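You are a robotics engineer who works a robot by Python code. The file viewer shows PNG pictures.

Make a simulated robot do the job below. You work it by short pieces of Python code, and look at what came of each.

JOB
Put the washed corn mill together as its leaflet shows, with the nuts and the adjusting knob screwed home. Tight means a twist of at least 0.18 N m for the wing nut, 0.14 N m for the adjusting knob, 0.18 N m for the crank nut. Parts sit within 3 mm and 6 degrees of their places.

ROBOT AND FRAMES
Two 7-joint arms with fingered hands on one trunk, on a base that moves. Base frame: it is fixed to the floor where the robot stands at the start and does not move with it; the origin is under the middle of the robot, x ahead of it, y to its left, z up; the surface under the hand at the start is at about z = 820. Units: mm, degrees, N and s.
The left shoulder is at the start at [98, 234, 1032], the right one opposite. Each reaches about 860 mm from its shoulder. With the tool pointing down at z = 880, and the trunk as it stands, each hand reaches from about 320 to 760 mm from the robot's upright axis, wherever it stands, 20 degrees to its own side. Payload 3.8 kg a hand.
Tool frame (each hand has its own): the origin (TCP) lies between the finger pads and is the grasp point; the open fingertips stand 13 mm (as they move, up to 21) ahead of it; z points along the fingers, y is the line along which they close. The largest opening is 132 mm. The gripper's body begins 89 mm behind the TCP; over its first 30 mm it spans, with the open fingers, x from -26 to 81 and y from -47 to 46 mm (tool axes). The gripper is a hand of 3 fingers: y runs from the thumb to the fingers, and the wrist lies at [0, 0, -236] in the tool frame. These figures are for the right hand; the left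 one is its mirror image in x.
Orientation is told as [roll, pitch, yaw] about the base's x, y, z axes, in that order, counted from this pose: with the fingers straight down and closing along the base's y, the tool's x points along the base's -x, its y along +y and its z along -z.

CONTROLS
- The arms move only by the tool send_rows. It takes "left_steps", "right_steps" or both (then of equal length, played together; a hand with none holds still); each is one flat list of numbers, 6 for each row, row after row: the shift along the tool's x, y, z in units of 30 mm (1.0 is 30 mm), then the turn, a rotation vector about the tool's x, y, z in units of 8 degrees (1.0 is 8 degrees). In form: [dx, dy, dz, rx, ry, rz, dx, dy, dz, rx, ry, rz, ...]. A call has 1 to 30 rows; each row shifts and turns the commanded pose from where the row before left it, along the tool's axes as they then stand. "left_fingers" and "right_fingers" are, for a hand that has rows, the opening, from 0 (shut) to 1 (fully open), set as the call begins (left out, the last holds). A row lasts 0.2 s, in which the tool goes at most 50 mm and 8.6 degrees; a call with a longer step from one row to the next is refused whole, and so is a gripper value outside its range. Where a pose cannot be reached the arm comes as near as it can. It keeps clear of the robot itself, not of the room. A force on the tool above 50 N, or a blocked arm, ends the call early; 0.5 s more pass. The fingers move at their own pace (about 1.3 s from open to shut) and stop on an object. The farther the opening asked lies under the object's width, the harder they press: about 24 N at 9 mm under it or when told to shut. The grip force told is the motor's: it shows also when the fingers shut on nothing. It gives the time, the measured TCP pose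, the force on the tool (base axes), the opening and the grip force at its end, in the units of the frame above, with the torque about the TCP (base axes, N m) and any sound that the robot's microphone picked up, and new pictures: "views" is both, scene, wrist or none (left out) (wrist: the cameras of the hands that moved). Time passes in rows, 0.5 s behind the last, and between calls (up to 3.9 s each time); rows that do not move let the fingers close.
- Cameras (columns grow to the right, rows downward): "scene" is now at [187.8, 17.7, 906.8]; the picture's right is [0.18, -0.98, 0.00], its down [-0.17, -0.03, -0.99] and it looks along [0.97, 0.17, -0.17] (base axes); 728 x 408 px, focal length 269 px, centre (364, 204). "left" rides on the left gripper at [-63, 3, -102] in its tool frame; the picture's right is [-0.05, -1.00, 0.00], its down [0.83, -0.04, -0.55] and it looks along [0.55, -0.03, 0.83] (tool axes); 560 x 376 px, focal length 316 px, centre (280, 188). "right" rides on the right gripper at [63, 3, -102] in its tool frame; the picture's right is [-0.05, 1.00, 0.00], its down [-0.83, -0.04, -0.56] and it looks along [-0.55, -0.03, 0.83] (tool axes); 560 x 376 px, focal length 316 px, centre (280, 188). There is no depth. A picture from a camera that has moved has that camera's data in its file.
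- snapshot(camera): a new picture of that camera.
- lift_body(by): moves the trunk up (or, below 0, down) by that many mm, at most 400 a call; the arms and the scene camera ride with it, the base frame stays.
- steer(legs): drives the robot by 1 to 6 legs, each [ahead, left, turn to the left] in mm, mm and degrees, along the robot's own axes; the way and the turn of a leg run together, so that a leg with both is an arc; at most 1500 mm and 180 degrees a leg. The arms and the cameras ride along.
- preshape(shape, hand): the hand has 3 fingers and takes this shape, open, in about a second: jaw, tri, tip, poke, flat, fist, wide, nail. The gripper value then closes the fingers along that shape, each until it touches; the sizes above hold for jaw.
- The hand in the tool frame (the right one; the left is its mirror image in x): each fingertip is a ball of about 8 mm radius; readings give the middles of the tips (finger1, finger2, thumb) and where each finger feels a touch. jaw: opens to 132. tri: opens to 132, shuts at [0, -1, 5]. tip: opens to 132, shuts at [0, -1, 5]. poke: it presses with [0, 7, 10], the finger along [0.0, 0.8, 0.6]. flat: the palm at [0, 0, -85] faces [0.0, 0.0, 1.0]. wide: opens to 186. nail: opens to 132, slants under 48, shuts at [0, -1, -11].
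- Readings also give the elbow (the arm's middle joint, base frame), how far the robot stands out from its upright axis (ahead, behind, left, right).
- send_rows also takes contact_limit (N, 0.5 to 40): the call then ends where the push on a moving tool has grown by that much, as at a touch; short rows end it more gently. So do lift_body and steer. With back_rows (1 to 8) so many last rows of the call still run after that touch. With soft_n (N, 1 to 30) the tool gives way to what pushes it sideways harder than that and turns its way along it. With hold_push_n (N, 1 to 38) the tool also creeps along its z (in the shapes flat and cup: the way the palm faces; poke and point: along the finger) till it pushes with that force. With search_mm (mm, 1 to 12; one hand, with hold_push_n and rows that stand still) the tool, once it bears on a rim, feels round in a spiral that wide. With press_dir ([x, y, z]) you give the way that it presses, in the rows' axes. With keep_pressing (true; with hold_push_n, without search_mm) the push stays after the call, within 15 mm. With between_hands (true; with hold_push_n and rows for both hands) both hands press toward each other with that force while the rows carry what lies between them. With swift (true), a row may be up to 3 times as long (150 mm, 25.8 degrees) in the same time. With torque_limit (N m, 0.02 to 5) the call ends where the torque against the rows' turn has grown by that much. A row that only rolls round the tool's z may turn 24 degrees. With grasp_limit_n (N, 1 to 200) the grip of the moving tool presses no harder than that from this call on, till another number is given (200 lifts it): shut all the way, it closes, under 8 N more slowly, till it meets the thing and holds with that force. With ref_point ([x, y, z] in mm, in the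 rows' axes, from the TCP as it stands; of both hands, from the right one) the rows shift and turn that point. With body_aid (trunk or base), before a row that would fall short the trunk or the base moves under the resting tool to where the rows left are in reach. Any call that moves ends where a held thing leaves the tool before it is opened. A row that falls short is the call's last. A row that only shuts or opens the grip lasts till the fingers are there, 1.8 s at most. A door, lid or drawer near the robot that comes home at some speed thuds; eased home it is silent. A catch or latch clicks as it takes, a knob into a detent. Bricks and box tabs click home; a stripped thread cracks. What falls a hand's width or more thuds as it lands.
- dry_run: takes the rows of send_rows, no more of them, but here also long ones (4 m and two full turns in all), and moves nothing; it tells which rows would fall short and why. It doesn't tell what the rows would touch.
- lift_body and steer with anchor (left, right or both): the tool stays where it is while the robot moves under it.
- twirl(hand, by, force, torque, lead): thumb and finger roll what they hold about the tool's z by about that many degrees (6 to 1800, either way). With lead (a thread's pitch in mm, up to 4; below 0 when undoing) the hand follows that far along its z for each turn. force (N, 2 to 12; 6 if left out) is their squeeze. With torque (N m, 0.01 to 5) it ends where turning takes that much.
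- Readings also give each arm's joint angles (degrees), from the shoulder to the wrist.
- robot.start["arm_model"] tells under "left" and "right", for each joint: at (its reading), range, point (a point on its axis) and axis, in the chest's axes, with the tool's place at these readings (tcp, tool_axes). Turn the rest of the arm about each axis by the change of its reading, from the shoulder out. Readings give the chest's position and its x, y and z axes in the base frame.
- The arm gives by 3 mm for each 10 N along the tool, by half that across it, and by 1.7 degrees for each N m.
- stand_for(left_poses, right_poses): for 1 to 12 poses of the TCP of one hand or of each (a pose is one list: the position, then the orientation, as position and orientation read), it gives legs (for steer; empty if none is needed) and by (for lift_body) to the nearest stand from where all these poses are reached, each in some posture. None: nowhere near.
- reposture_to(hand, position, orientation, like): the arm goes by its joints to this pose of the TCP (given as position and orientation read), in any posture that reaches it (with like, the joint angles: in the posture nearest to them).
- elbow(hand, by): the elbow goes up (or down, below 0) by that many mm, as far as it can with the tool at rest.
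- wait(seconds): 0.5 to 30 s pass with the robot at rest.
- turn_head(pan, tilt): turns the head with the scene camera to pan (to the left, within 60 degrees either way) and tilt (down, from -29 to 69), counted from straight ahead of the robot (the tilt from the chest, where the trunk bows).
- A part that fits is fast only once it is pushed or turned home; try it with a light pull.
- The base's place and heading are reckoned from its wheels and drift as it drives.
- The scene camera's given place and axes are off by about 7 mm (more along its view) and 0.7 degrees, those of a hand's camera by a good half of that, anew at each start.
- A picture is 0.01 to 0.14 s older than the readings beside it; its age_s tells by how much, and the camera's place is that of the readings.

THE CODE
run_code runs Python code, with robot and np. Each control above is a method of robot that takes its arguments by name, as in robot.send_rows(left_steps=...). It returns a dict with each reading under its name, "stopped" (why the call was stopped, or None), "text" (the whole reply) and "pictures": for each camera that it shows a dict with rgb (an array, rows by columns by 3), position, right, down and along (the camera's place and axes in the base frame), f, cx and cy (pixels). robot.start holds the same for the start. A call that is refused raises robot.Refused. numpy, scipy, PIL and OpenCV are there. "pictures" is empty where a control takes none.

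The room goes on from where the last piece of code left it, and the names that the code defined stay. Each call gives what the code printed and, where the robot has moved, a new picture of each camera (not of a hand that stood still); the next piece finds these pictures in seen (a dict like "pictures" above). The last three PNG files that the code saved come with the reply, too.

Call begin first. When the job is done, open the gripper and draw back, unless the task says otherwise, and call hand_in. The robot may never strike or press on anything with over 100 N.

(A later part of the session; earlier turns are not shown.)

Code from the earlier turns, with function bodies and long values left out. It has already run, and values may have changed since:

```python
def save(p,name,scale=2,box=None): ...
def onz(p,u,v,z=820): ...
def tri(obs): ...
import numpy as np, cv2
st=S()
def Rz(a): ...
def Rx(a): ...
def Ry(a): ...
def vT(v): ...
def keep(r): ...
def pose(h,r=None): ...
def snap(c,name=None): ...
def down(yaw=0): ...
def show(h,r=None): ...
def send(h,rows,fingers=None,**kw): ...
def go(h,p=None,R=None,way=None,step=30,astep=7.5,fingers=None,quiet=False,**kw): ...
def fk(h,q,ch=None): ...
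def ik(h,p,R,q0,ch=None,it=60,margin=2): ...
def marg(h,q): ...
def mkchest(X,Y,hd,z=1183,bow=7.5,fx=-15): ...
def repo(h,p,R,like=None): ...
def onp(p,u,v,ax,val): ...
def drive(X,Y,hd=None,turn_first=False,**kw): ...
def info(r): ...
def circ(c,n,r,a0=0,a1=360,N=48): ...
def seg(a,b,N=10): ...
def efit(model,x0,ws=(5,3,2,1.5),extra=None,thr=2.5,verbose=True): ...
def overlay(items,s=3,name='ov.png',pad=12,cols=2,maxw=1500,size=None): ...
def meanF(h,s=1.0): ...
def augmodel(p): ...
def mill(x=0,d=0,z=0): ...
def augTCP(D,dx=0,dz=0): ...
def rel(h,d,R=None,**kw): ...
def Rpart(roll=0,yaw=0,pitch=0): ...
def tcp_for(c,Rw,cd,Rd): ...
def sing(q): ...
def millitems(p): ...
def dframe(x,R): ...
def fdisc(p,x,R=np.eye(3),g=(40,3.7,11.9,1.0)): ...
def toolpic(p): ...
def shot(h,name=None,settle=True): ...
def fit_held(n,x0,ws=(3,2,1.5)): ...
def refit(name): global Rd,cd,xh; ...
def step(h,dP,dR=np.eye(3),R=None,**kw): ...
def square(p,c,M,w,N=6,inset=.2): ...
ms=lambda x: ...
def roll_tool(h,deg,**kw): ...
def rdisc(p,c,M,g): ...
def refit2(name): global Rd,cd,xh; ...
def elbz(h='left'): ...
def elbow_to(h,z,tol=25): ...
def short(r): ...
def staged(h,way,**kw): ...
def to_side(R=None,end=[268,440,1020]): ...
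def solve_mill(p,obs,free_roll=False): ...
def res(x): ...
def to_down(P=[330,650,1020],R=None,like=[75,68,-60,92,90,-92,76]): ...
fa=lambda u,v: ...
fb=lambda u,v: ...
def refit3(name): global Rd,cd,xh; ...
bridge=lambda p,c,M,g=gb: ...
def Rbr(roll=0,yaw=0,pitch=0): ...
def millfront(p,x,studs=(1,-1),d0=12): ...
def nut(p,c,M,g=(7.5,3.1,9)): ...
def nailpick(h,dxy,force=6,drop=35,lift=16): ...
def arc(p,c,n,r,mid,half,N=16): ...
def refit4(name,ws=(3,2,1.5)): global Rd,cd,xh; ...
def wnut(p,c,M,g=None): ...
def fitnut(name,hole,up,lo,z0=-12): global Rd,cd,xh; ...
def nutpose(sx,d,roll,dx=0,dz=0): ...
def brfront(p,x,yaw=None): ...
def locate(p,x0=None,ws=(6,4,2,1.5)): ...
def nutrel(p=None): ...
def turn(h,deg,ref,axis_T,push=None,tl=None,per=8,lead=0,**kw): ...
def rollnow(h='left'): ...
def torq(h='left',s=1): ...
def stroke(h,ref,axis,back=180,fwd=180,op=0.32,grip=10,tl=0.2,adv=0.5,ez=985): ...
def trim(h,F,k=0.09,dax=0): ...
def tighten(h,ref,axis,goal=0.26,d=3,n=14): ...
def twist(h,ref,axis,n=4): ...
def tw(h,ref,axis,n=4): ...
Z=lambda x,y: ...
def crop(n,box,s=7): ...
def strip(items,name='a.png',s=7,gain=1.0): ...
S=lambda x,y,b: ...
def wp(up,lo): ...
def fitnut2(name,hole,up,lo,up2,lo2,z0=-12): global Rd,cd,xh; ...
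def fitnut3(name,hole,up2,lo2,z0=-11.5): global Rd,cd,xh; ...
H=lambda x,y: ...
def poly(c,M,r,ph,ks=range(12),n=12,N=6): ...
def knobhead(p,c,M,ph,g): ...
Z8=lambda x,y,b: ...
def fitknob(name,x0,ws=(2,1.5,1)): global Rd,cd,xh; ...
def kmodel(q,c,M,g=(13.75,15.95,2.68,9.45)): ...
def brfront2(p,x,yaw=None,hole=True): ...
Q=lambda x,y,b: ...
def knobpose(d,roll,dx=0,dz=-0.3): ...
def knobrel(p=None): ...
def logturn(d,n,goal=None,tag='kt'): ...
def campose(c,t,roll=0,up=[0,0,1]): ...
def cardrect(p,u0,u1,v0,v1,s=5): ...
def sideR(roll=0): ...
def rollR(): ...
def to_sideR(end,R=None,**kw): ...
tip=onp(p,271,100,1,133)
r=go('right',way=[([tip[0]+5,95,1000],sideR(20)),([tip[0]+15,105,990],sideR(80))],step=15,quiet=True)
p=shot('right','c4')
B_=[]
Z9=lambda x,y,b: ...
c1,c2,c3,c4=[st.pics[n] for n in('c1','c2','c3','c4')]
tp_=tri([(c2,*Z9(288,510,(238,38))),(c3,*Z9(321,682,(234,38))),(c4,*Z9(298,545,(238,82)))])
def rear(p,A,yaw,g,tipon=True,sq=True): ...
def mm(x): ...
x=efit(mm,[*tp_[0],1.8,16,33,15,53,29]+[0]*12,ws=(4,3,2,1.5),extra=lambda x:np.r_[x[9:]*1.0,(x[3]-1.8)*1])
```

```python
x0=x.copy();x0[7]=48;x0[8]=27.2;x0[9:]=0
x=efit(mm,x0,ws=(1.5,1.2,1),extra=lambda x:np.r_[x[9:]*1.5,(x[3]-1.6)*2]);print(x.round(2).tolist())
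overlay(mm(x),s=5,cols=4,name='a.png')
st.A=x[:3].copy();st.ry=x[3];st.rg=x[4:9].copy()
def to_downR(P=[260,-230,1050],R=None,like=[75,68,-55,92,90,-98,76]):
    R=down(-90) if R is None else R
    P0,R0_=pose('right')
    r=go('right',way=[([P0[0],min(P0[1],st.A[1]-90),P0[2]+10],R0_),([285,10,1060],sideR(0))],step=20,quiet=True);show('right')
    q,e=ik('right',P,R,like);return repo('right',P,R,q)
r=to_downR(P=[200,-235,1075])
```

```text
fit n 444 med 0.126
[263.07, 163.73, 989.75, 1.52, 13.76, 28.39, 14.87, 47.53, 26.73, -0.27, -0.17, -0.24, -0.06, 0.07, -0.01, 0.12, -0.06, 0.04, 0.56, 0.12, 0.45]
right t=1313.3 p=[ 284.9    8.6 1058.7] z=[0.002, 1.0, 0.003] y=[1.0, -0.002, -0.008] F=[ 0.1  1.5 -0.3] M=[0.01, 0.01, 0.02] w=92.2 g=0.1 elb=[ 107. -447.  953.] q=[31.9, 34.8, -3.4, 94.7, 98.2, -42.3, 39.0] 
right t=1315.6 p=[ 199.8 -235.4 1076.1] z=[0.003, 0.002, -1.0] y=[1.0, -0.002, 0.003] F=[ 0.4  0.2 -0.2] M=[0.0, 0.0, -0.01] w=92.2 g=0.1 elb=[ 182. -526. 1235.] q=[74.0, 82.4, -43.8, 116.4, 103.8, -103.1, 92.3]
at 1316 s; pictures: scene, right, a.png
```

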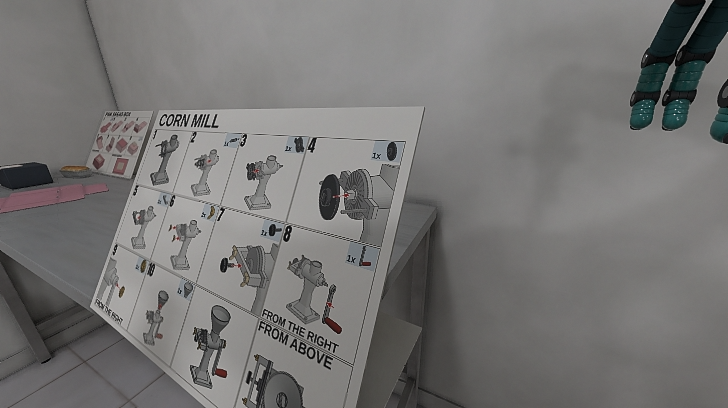

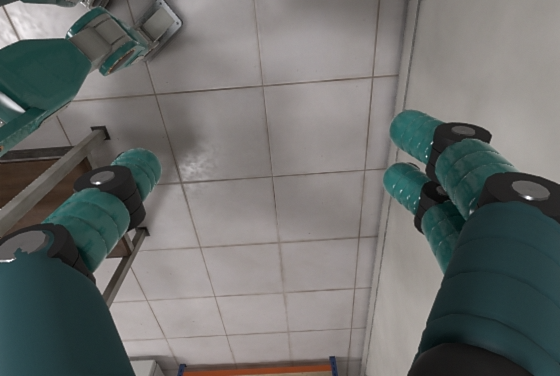

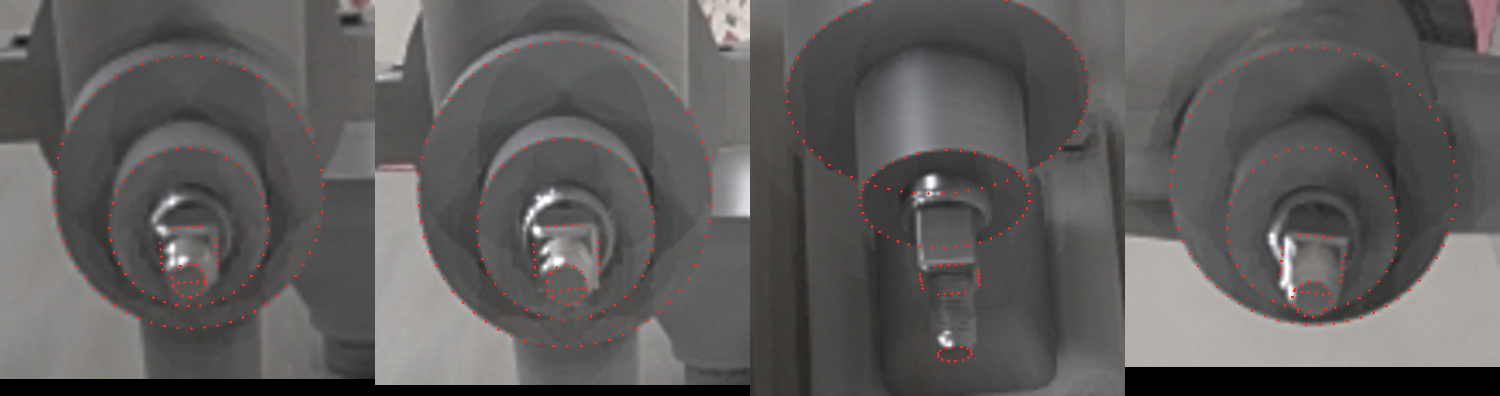

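```python
print(st.last['text'][:1500])
r=keep(robot.turn_head(pan=5,tilt=38)); ps=snap('scene'); save(ps,'a.png',2); st.pics['cs1']=ps
keep(robot.wait(seconds=2)); ps2=snap('scene'); print(np.abs(ps2['rgb'].astype(int)-ps['rgb']).mean())
pl=shot('left','cl1'); save(pl,'b.png',2)
```

```text
clock: 1315.6
left_position: [396.9, 545.1, 1059.6]
left_orientation: [-0.1, 0.0, -87.5]
left_force: [0.1, -0.8, 0.0]
left_ft_torque: [0.01, -0.02, -0.03]
left_gripper_width: 35.9
left_grip_force: 0.1
left_shape: jaw
left_fingertips: [[-11.1, 25.6, 4.5], [12.2, 25.9, 5.5], [0.5, -26.4, 4.4]]
left_joint angles: [74.9, 86.5, -49.3, 117.9, 104.2, -98.3, 89.0]
left_elbow: [348.3, 833.5, 1248.0]
right_position: [49.0, 39.6, 1076.1]
right_orientation: [0.2, 0.1, -163.6]
right_force: [0.3, -0.3, -0.2]
right_ft_torque: [0.0, 0.0, -0.01]
right_gripper_width: 92.2
right_grip_force: 0.1
right_shape: jaw
right_fingertips: [[11.5, 53.8, 5.4], [-12.2, 54.5, 5.0], [-0.1, -54.5, 5.4]]
right_joint angles: [74.0, 82.4, -43.8, 116.4, 103.8, -103.1, 92.3]
right_elbow: [-234.2, -25.8, 1235.3]
trunk travel left (down, up): [-481.0, 1.0]
robot x, y, heading: [-88.1, 500.5, -35.0]
stands out: [448.0, 280.0, 592.0, 585.0]
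chest position: [-100.4, 512.4, 1183.0]
chest axes: [[0.812, -0.5708, -0.122], [0.5751, 0.8181, 0.0], [0.0998, -0.0701, 0.9925]]
head pan, tilt: [-9.9, 20.0]
1.273851046828988
at 1319 s; pictures: scene, a.png, b.png
```

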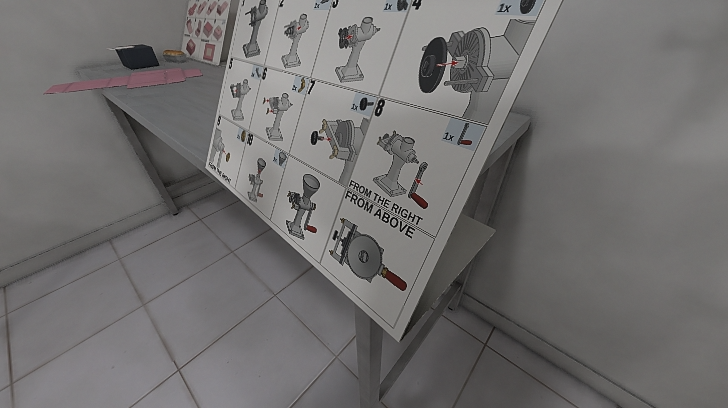

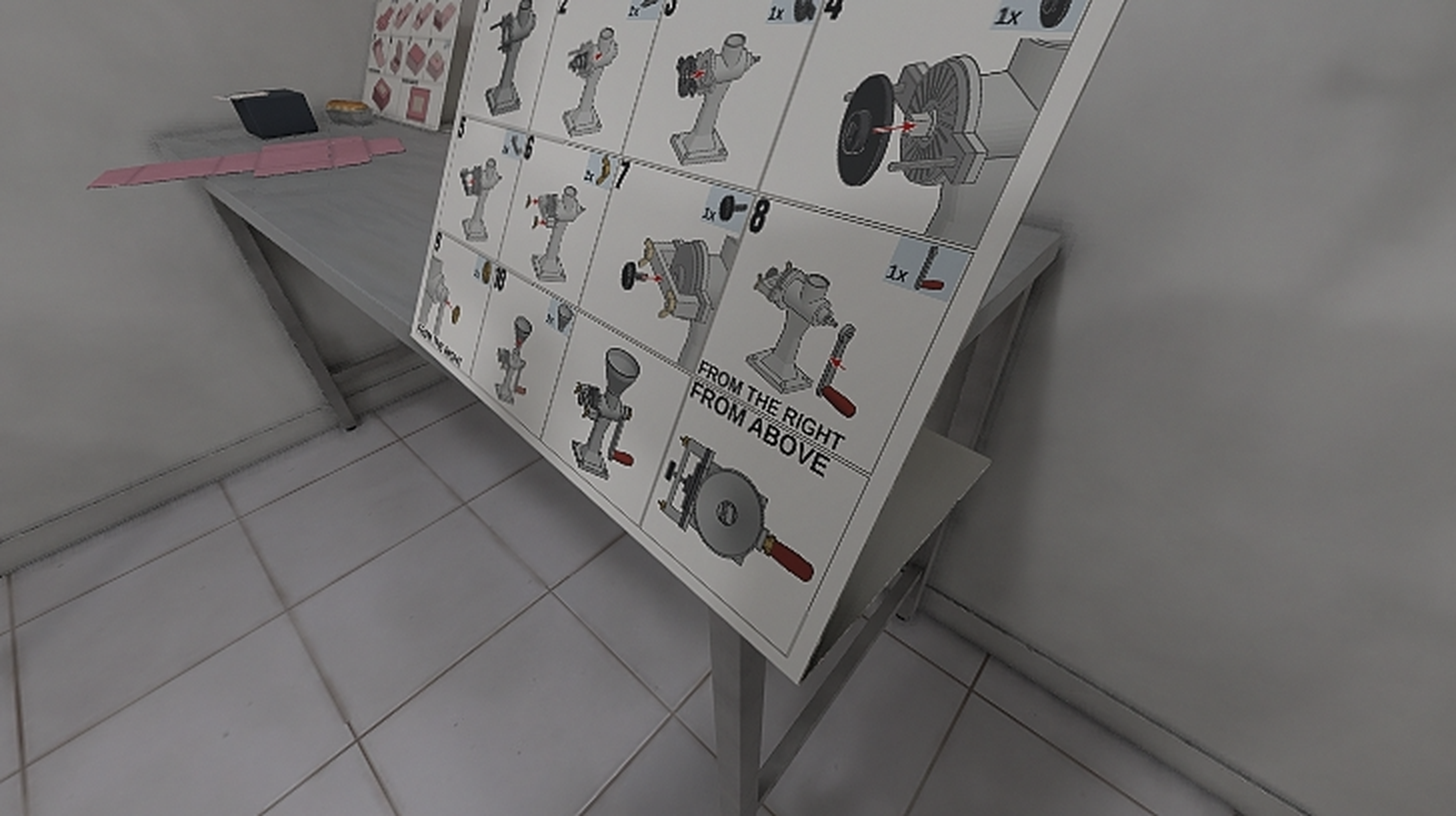

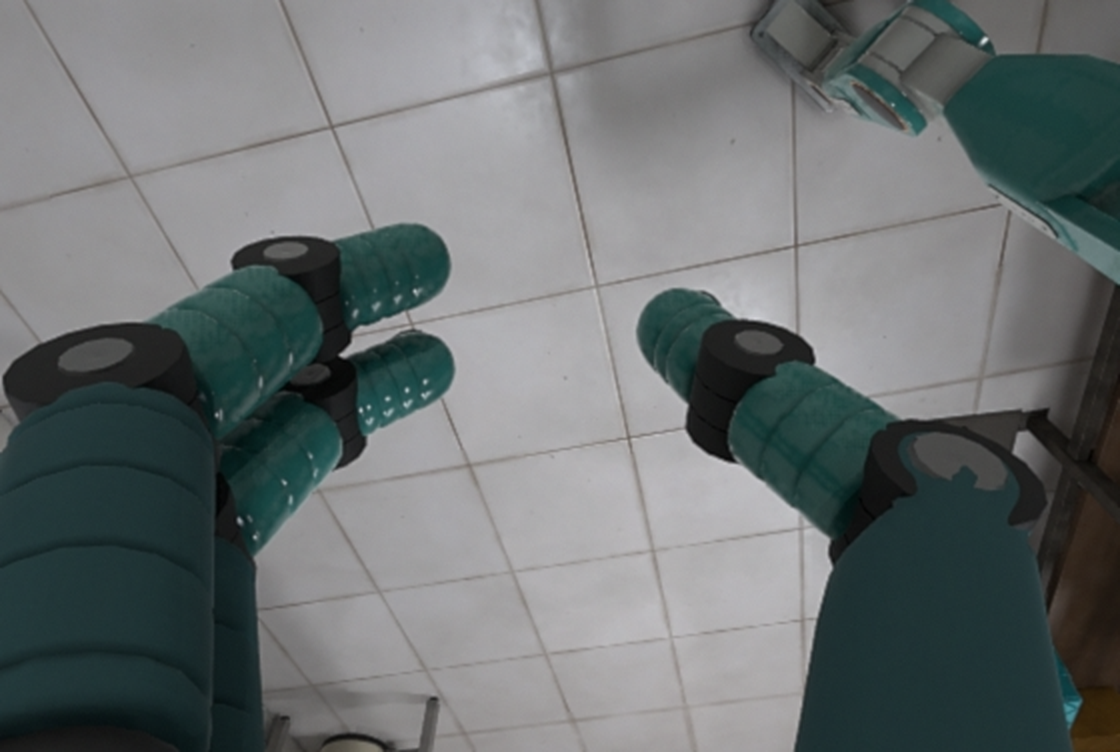

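```python
ps=st.pics['cs1']
for nm,u in [('front right',(800,683)),('rear right',(990,460)),('front left',(411,333)),('table far right',(1062,232)),('table right edge',(985,322)),('table front',(205,181)),('table front2',(408,322))]:
    print(nm,onz(ps,*H(*u),820))
print(ps['position'],ps['along'])
# joint path of the last reposture, to see what passed near the card
q0=np.array([31.9,34.8,-3.4,94.7,98.2,-42.3,39.0]);q1=np.array([74.0,82.4,-43.8,116.4,103.8,-103.1,92.3])
for s_ in np.linspace(0,1,6):
    o=fk('right',q0+(q1-q0)*s_);print(round(s_,1),o[0].round(),o[1][:,2].round(2).tolist())
```

```text
front right [-30.9 -51.  820. ]
rear right [158.8 -53.6 820. ]
front left [-24.5 367.8 820. ]
table far right [610.9  45.6 820. ]
table right edge [329.4  21.3 820. ]
table front [ -53.1 1064.3  820. ]
table front2 [-18.5 389.3 820. ]
[-129.9 -103.1 1050.9] [ 0.6  0.5 -0.6]
0.0 [ 286.    8. 1061.] [0.0, 1.0, 0.01]
0.2 [ 219.   16. 1078.] [-0.23, 0.94, -0.23]
0.4 [ 180.  -12. 1071.] [-0.32, 0.79, -0.52]
0.6 [ 170.  -68. 1059.] [-0.28, 0.56, -0.78]
0.8 [ 182. -145. 1058.] [-0.14, 0.29, -0.95]
1.0 [ 199. -235. 1076.] [0.0, 0.0, -1.0]
at 1319 s; pictures: none, as the robot has not moved
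```

```python
for S_ in [(-250,900,38),(-240,940,40),(-240,900,50),(-235,950,50)]:
    ch=mkchest(*S_)
    for P_,yaw in (([475,956,835],-25),([475,956,980],-25),([470,1050,830],-25)):
        q,e=ik('right',P_,down(yaw),[75,60,-60,60,90,-85,20],ch); print(S_,P_,np.round(q),round(e,1),round(min(marg('right',q))))
r=send('right',[[0]*6],fingers=0.4)
r=drive(-470,-120,38); show('right')
r=drive(-470,-120,0); show('right');show('left')
r=keep(robot.turn_head(pan=20,tilt=25))
```

```text
(-250, 900, 38) [475, 956, 835] [ 75.  44. -65.  30.  85. -80. -27.] 0.1 28
(-250, 900, 38) [475, 956, 980] [ 85.  53. -64.  41.  86. -94. -22.] 0.0 21
(-250, 900, 38) [470, 1050, 830] [ 80.  37. -75.  29.  91. -76. -19.] 28.1 27
(-240, 940, 40) [475, 956, 835] [ 68.  58. -64.  52.  86. -79. -19.] 0.0 36
(-240, 940, 40) [475, 956, 980] [ 79.  66. -61.  58.  89. -93. -16.] 0.0 22
(-240, 940, 40) [470, 1050, 830] [ 76.  40. -66.  28.  84. -79. -23.] 0.1 26
(-240, 900, 50) [475, 956, 835] [ 60.  70. -61.  62.  89. -76. -12.] 0.0 39
(-240, 900, 50) [475, 956, 980] [ 71.  78. -59.  67.  92. -91. -10.] 0.0 24
(-240, 900, 50) [470, 1050, 830] [ 69.  54. -64.  44.  86. -79. -13.] 0.1 36
(-235, 950, 50) [475, 956, 835] [ 54.  78. -59.  70.  92. -74. -12.] 0.1 41
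(-235, 950, 50) [475, 956, 980] [ 66.  86. -57.  74.  96. -89. -11.] 0.1 26
(-235, 950, 50) [470, 1050, 830] [ 63.  64. -63.  58.  88. -77.  -9.] 0.0 38
base [-473.2 -114.5   38. ] None [443.0, 280.0, 593.0, 584.0]
right t=1323.7 p=[  10.1 -120.  1074.4] z=[0.002, 0.003, -1.0] y=[1.0, -0.009, 0.002] F=[ 1.   0.  -0.3] M=[0.03, -0.01, 0.0] w=52.8 g=0.1 elb=[  -7. -409. 1235.] q=[74.0, 82.3, -43.8, 116.3, 103.7, -103.1, 92.2] 
base [-469.2 -122.3   -0.3] None [444.0, 280.0, 592.0, 585.0]
right t=1326.2 p=[ -92.1 -422.5 1074.5] z=[0.004, 0.002, -1.0] y=[0.782, -0.624, 0.002] F=[-0.3  0.4  0.7] M=[-0.04, -0.04, -0.01] w=52.9 g=0.1 elb=[-285. -635. 1236.] q=[73.9, 82.3, -43.8, 116.3, 103.7, -103.1, 92.2] 
left t=1326.2 p=[ -95.9  190.  1059.1] z=[-0.002, 0.0, -1.0] y=[0.794, 0.607, -0.002] F=[ 0.1 -0.4 -0.1] M=[-0.02, 0.02, 0.03] w=35.9 g=0.1 elb=[-301.  403. 1245.] q=[74.9, 86.4, -49.3, 117.8, 104.1, -98.4, 89.0]
at 1327 s; pictures: scene, right, left
```

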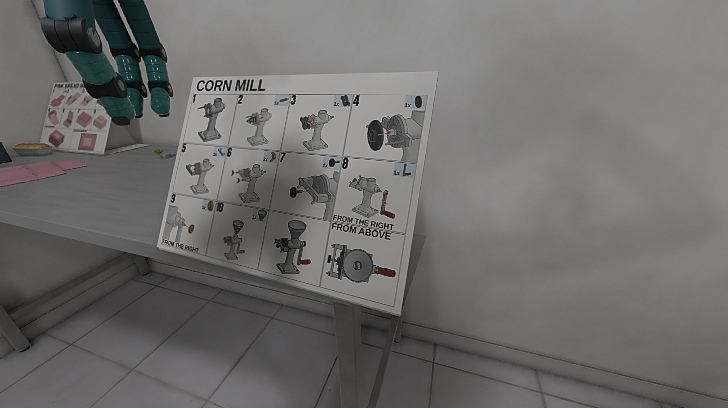

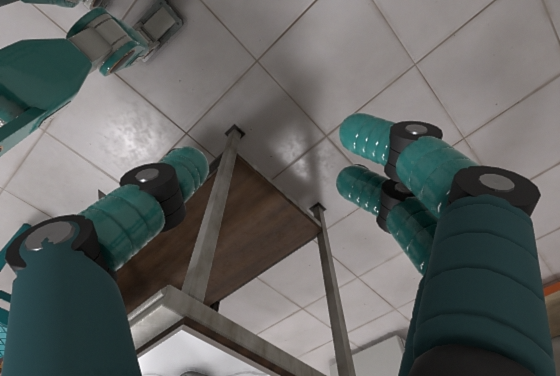

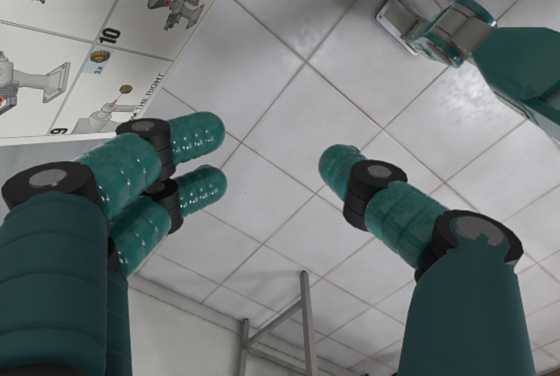

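```python
r=drive(-470,860,0)
r=drive(-330,880,48); show('right')
r=drive(-245,890,48); show('right')
r=keep(robot.turn_head(pan=-30,tilt=25))
r=go('right',way=[([330,930,1040],down(-60)),([440,950,990],down(-25))],step=25,astep=8,fingers=0.6); info(r)
p=shot('right','d1'); save(p,'a.png',2)
```

```text
base [-475.6  865.5    0.2] None [444.0, 280.0, 593.0, 584.0]
base [-322.5  879.6   48.1] None [444.0, 280.0, 593.0, 584.0]
right t=1339.6 p=[ 150.7  961.1 1074.8] z=[0.001, 0.002, -1.0] y=[0.985, 0.17, 0.002] F=[ 0.3 -0.3  0.4] M=[-0.0, -0.04, 0.02] w=52.9 g=0.1 elb=[ 183.  672. 1236.] q=[74.0, 82.2, -43.9, 116.2, 103.7, -103.2, 92.2] 
base [-247.8  892.2   48. ] None [443.0, 280.0, 593.0, 584.0]
right t=1341.3 p=[ 228.9  971.9 1075.9] z=[0.001, 0.004, -1.0] y=[0.986, 0.168, 0.002] F=[ 0.1  0.3 -0.1] M=[-0.01, -0.02, -0.01] w=52.9 g=0.1 elb=[ 259.  683. 1237.] q=[74.0, 82.3, -43.8, 116.3, 103.7, -103.1, 92.2] 
right t=1345.6 p=[440.2 950.3 990.9] z=[0.0, -0.004, -1.0] y=[0.423, 0.906, -0.003] F=[-0.5  0.8  1.5] M=[0.02, 0.01, -0.03] w=77.8 g=0.0 elb=[ 266.  710. 1190.] q=[67.0, 74.5, -47.9, 72.4, 86.8, -97.4, -4.8] 
  > right joints allow a turn about the tool's z of: [170.0, -160.0]
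at 1346 s; pictures: scene, right, left, a.png
```

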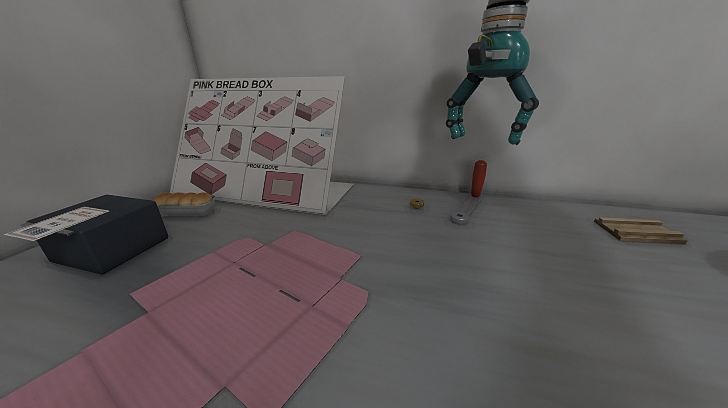

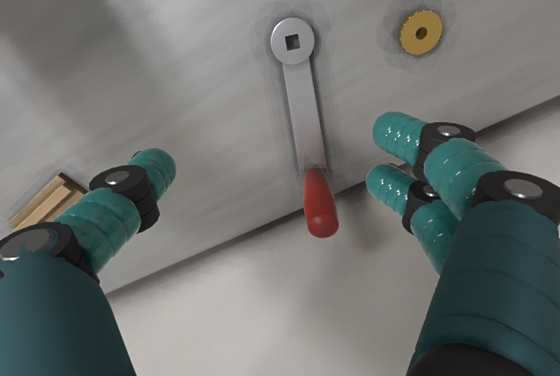

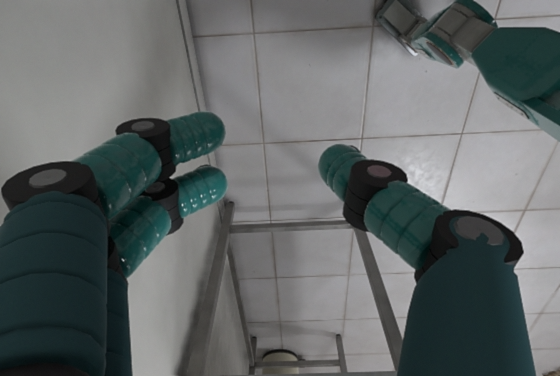

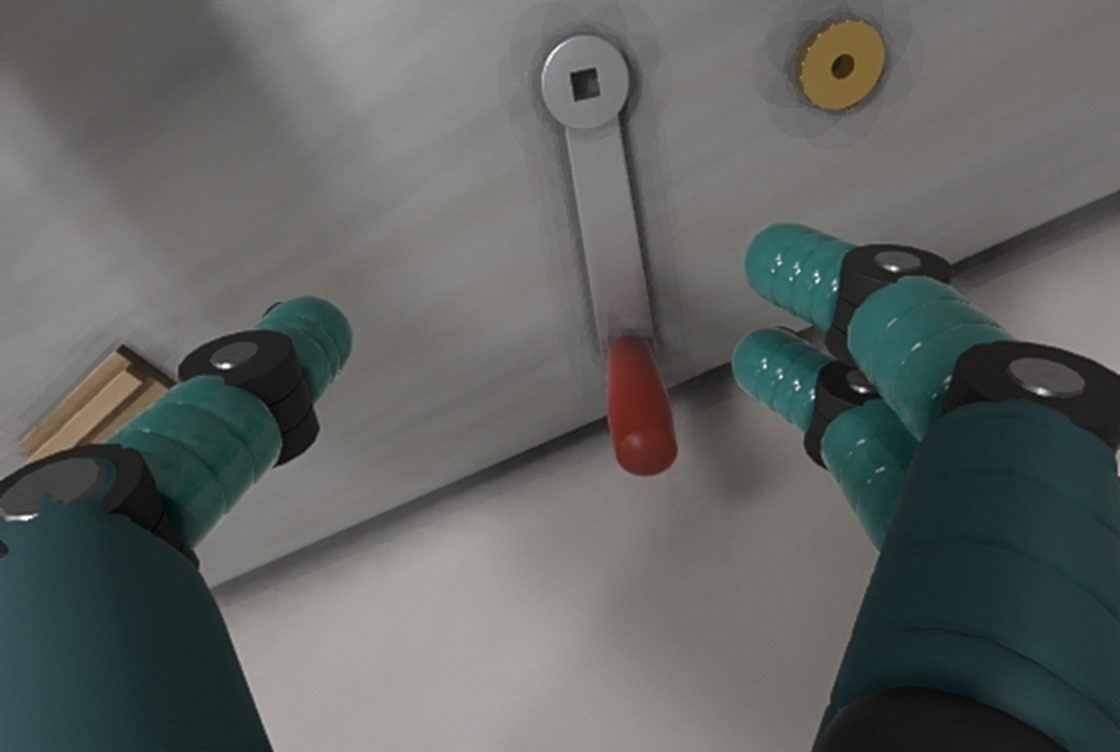

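```python
p=st.pics['d1'];hub=onz(p,*H(584.5,84),834);e1=onz(p,*H(627,340),831);print(hub,e1,np.degrees(np.arctan2(*(e1-hub)[1::-1])), onz(p,*H(843,67),834))
r=go('right',[hub[0]+12,hub[1]-5,880],down(-22),step=20,quiet=True);p=shot('right','d2');save(p,'a.png',2)
r=go('right',[hub[0]+15,hub[1]-15,875],down(-112),step=20,astep=8,quiet=True);print(short(r));p=shot('right','d3');save(p,'b.png',2)
r=go('right',[hub[0]+15,hub[1]+35,875],down(-112),step=20,astep=8,quiet=True);print(short(r));p=shot('right','d4');save(p,'c.png',2)
```

```text
[427. 972. 834.] [539.8 939.2 831. ] -16.20489463727124 [ 466.9 1060.8  834. ]
None
None
at 1353 s; pictures: scene, right, a.png, b.png, c.png
```

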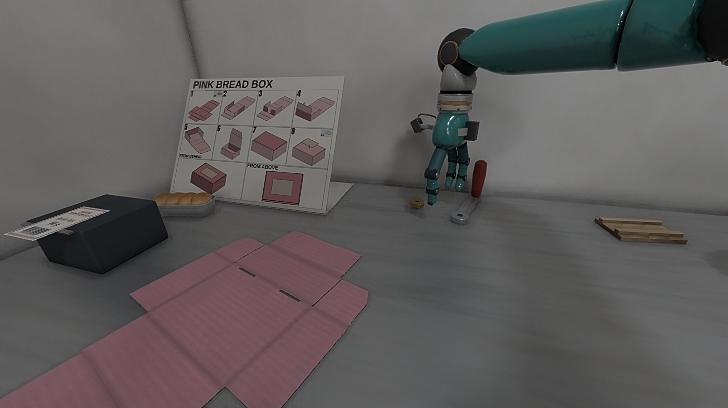

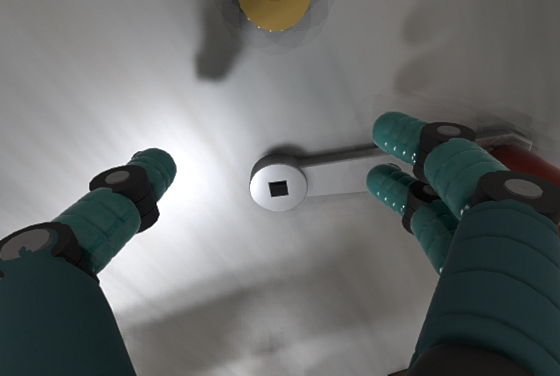

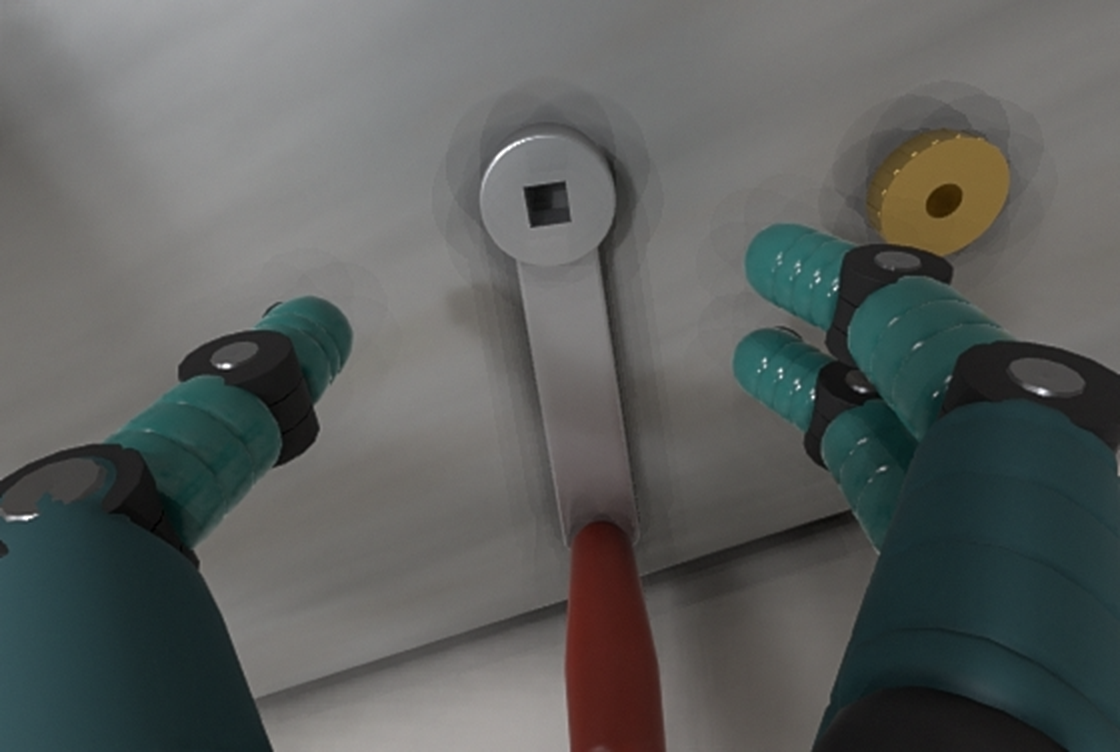

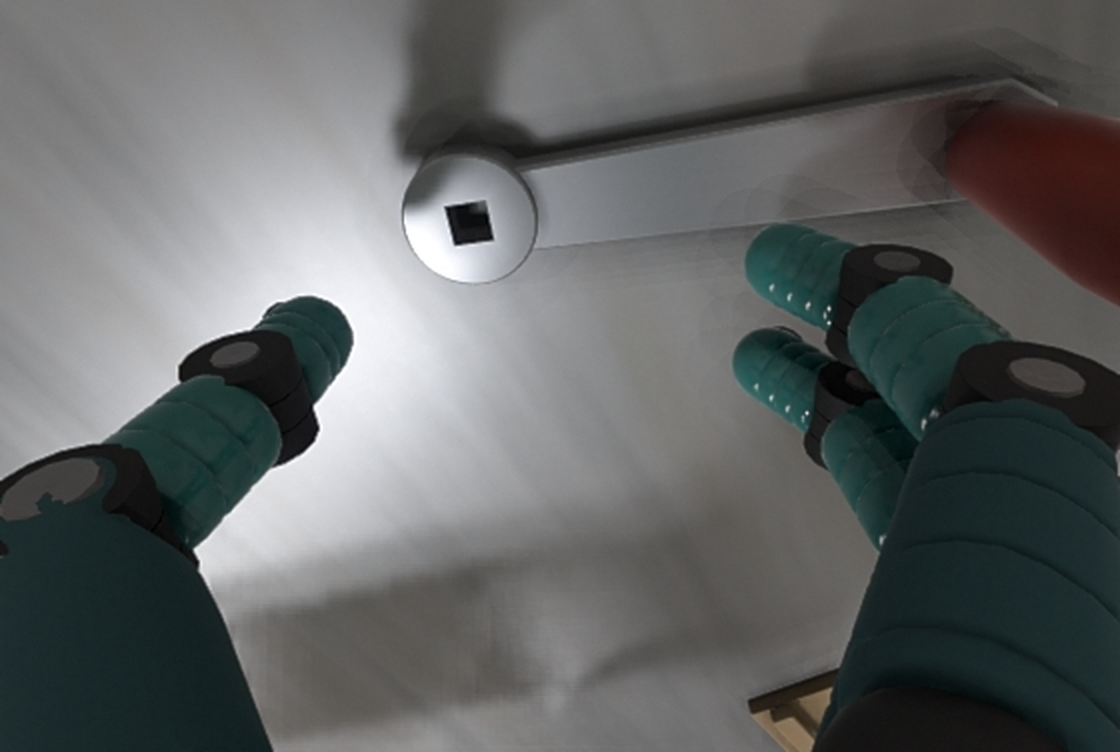

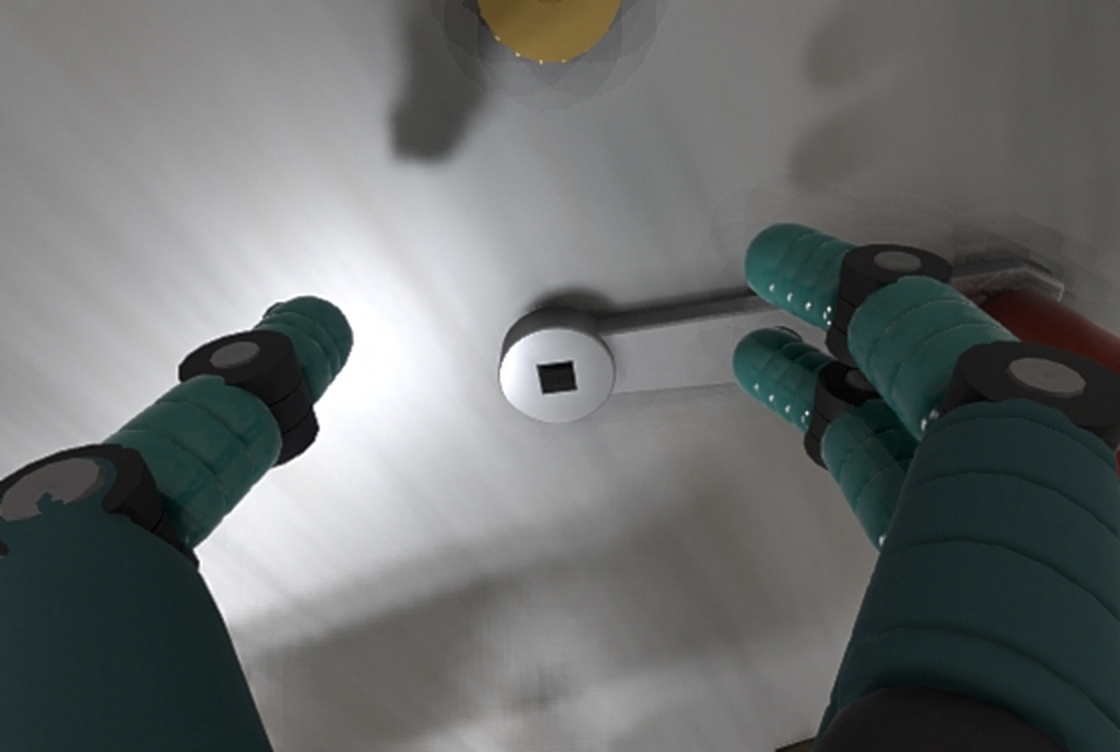

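```python
d1,d2,d3,d4=[st.pics[n] for n in('d1','d2','d3','d4')]
o=tri([(d1,*H(584.5,84)),(d2,*H(547.5,204)),(d3,*H(469.5,223)),(d4,*H(557.5,377))]);print(o)
print('nut',tri([(d1,*H(843,67)),(d2,*H(944,201))]))
def crank(p,c,M,g,arm=(22,100),low=True):
    rh,w,aw,dz,hh,at=g;n=M[:,2];o=[(p,*circ(c,n,rh,N=48))]+square(p,c,M,w,N=6)
    cam=p['position']-c
    if arm:
      for s in (1,-1):
        o.append((p,*seg(c+M@[arm[0],s*aw/2,-dz],c+M@[arm[1],s*aw/2,-dz],24)))
    return o
def mm(x):
    o=[];M=Rz(x[3])@Ry(x[10])
    for i,(p,arm) in enumerate(((d1,(22,100)),(d2,(22,100)),(d3,(22,90)),(d4,(22,45)))): o+=crank(p,x[:3]+x[11+3*i:14+3*i],M,x[4:10],arm)
    p=d4;c=x[:3]+x[20:23]
    o.append(arc(p,c-M[:,2]*x[8],M[:,2],x[4],p['position']-c,45,14))
    o.append((p,*seg(c+M@[22,x[6]/2,-x[7]-x[9]],c+M@[45,x[6]/2,-x[7]-x[9]],10)))
    return o
x=efit(mm,[*o[0],-16.3,15.5,10.2,20,6,13,7,0]+[0]*12,ws=(4,3,2,1.5,1),extra=lambda x:np.r_[x[11:]*1.2,x[10]*.5]);print(x.round(2).tolist(),efit.sd.round(2).tolist())
overlay(mm(x),s=4,cols=2);st.cx=x
```

```text
(array([427.5, 971.9, 829.5]), [array([ 0. , -0.3]), array([-0.8,  1.3]), array([-0.3, -0.5]), array([-0.3, -0.3])])
nut (array([ 468.2, 1062.9,  828.9]), [array([ 0.7, -0.7]), array([-1.1,  0.9])])
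fit n 471 med 0.177
[427.17, 970.92, 828.48, -15.53, 16.44, 10.24, 22.91, 0.98, 13.72, 12.13, 2.66, -0.05, 1.28, 7.62, -1.35, 2.47, 6.28, 0.04, 0.06, -0.58, 0.05, -0.25, 0.08] [0.18, 0.33, 0.74, 0.05, 0.07, 0.07, 0.12, 0.23, 0.26, 0.21, 0.3, 0.26, 0.32, 0.93, 0.31, 0.3, 0.56, 0.2, 0.27, 0.53, 0.2, 0.4, 0.29]
at 1353 s; pictures: ov.png
```

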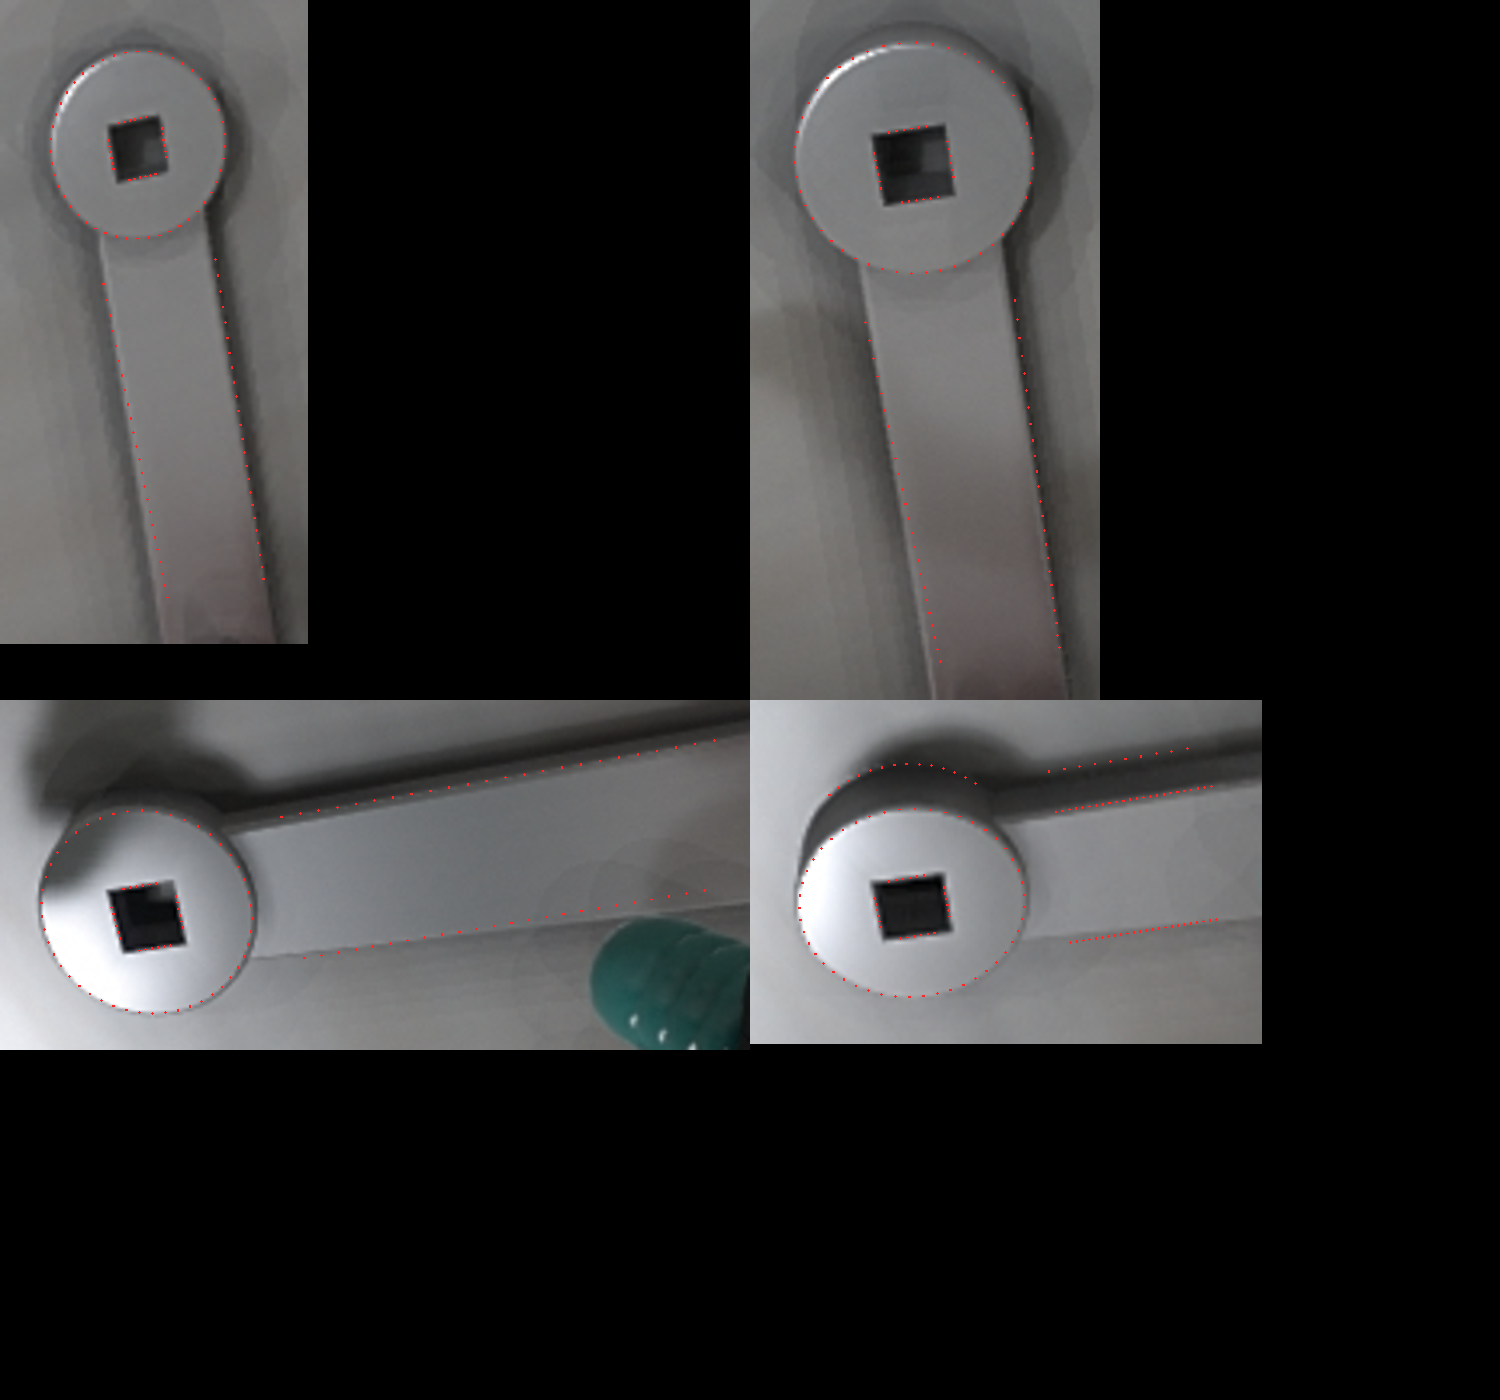

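```python
def mm(x):
    o=[];M=Rz(x[3])
    for i,p in enumerate((d1,d2,d3,d4)): o+=crank(p,x[:3]+x[6+3*i:9+3*i],M,[x[4],x[5],0,0,0,0],None)
    return o
x=efit(mm,[427.5,971.9,829.5,-16.3,16.3,10.6]+[0]*12,ws=(3,2,1.5,1),extra=lambda x:np.r_[x[6:]*4]);print(x.round(2).tolist(),efit.sd.round(2).tolist())
overlay(mm(x),s=5,cols=4,name='a.png');st.cx=x
strip([('d4',(245,140,345,220)),('d4',(470,115,540,195))],'b.png',s=9,gain=1.6)
strip([('d3',(235,60,335,140)),('d3',(470,20,540,100))],'c.png',s=9,gain=1.6)
```

```text
fit n 310 med 0.153
[426.73, 971.95, 826.58, -16.08, 16.73, 10.42, 1.92, 0.0, 0.02, 0.02, 0.98, 5.08, 0.02, -1.38, -0.05, -0.08, -2.44, 0.02] [0.09, 0.1, 0.33, 0.77, 0.03, 0.05, 0.14, 0.08, 0.08, 0.08, 0.11, 0.41, 0.08, 0.13, 0.15, 0.11, 0.21, 0.08]
at 1353 s; pictures: a.png, b.png, c.png
```

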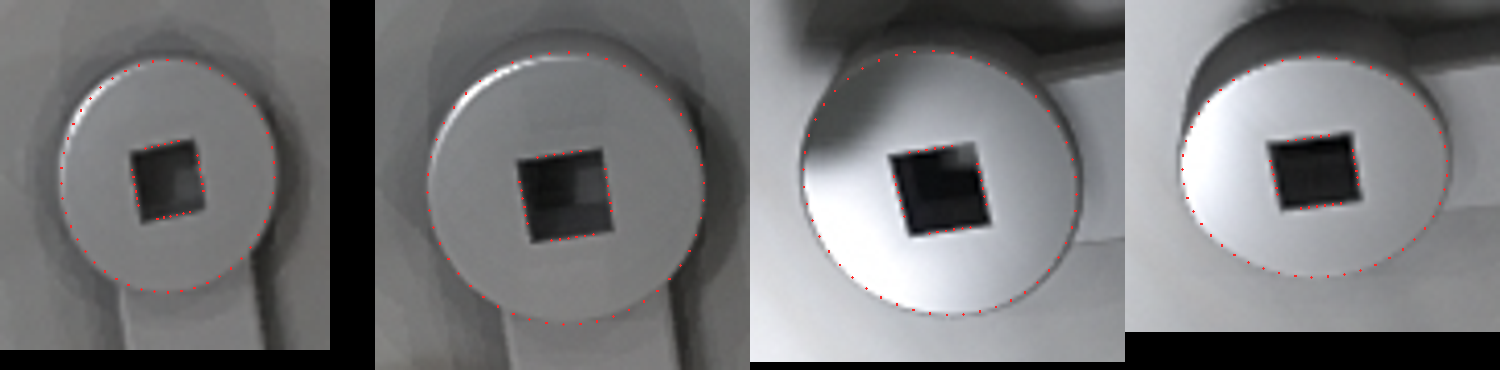

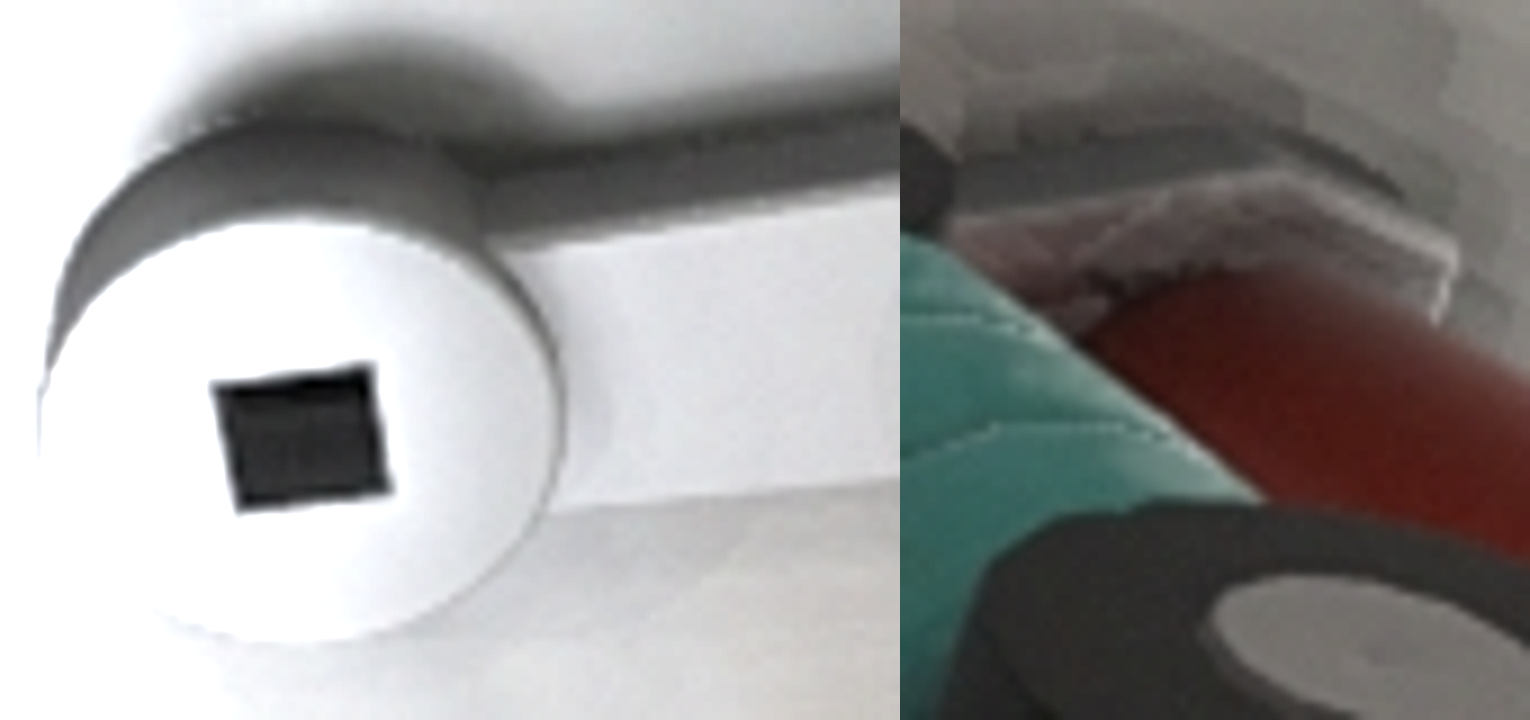

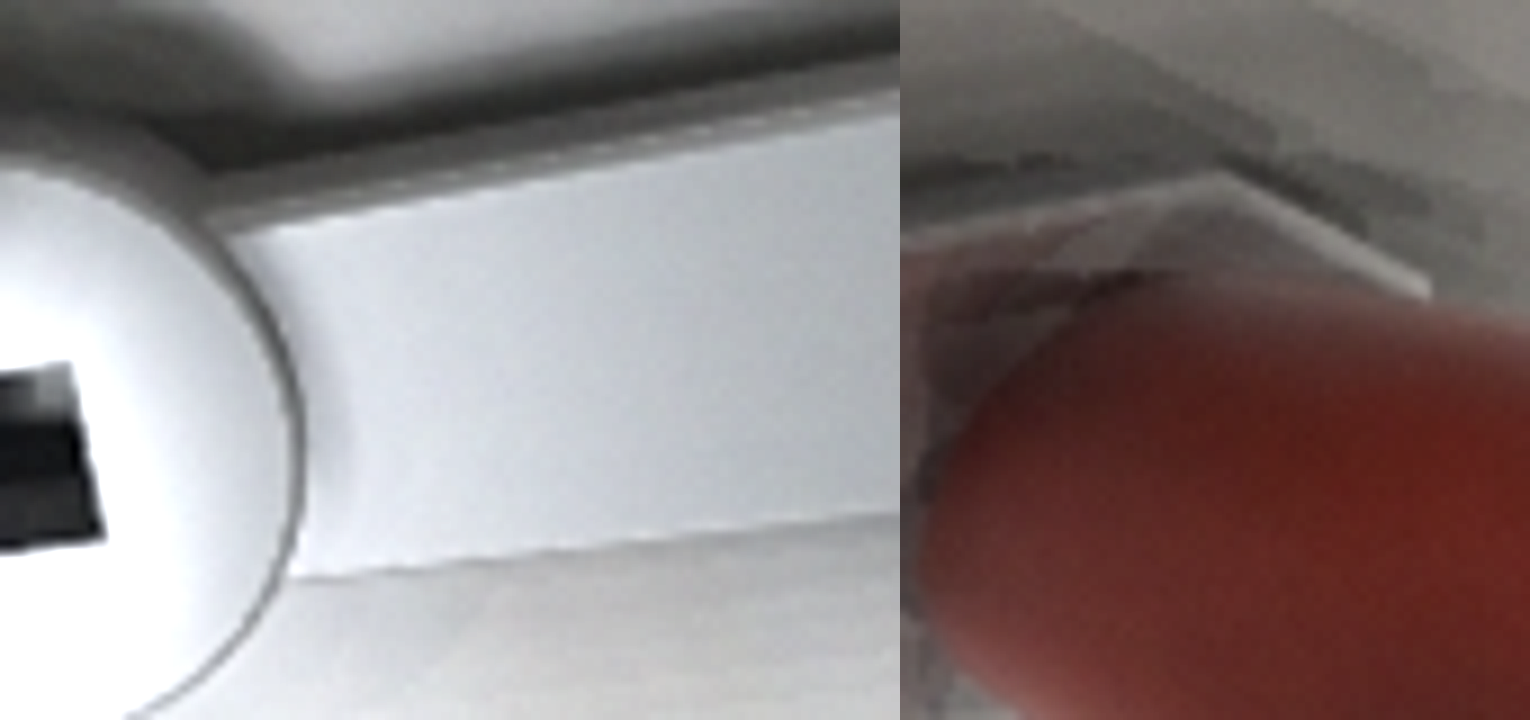

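```python
r=go('right',[435,985,900],down(-100),step=20,quiet=True,fingers=0.3)
r=go('right',[440,968,900],down(-16),step=20,astep=8,quiet=True)
r=keep(robot.preshape(shape='nail',hand='right'))
r=send('right',[[0]*6]*6,fingers=0.28)
hub=np.array([427.5,971.9,831]);dr=Rz(-16)@[1,0,0]
r=go('right',hub+38*dr+[0,0,18],down(-16),step=12); p=shot('right','d5'); save(p,'a.png',2); print(st.last['right_fingertips'])
```

```text
right t=1362.6 p=[464.5 962.1 850. ] z=[0.001, 0.009, -1.0] y=[0.277, 0.961, 0.009] F=[ 0.3 -0.6 -0.3] M=[-0.03, -0.0, -0.03] w=37.9 g=0.0 elb=[ 266.  740. 1130.] q=[59.9, 64.1, -52.6, 58.7, 82.2, -82.2, -20.8] 
[[11.6, 27.6, -11.2], [-12.1, 26.9, -11.6], [0.1, -27.4, -12.0]]
at 1363 s; pictures: scene, right, a.png
```

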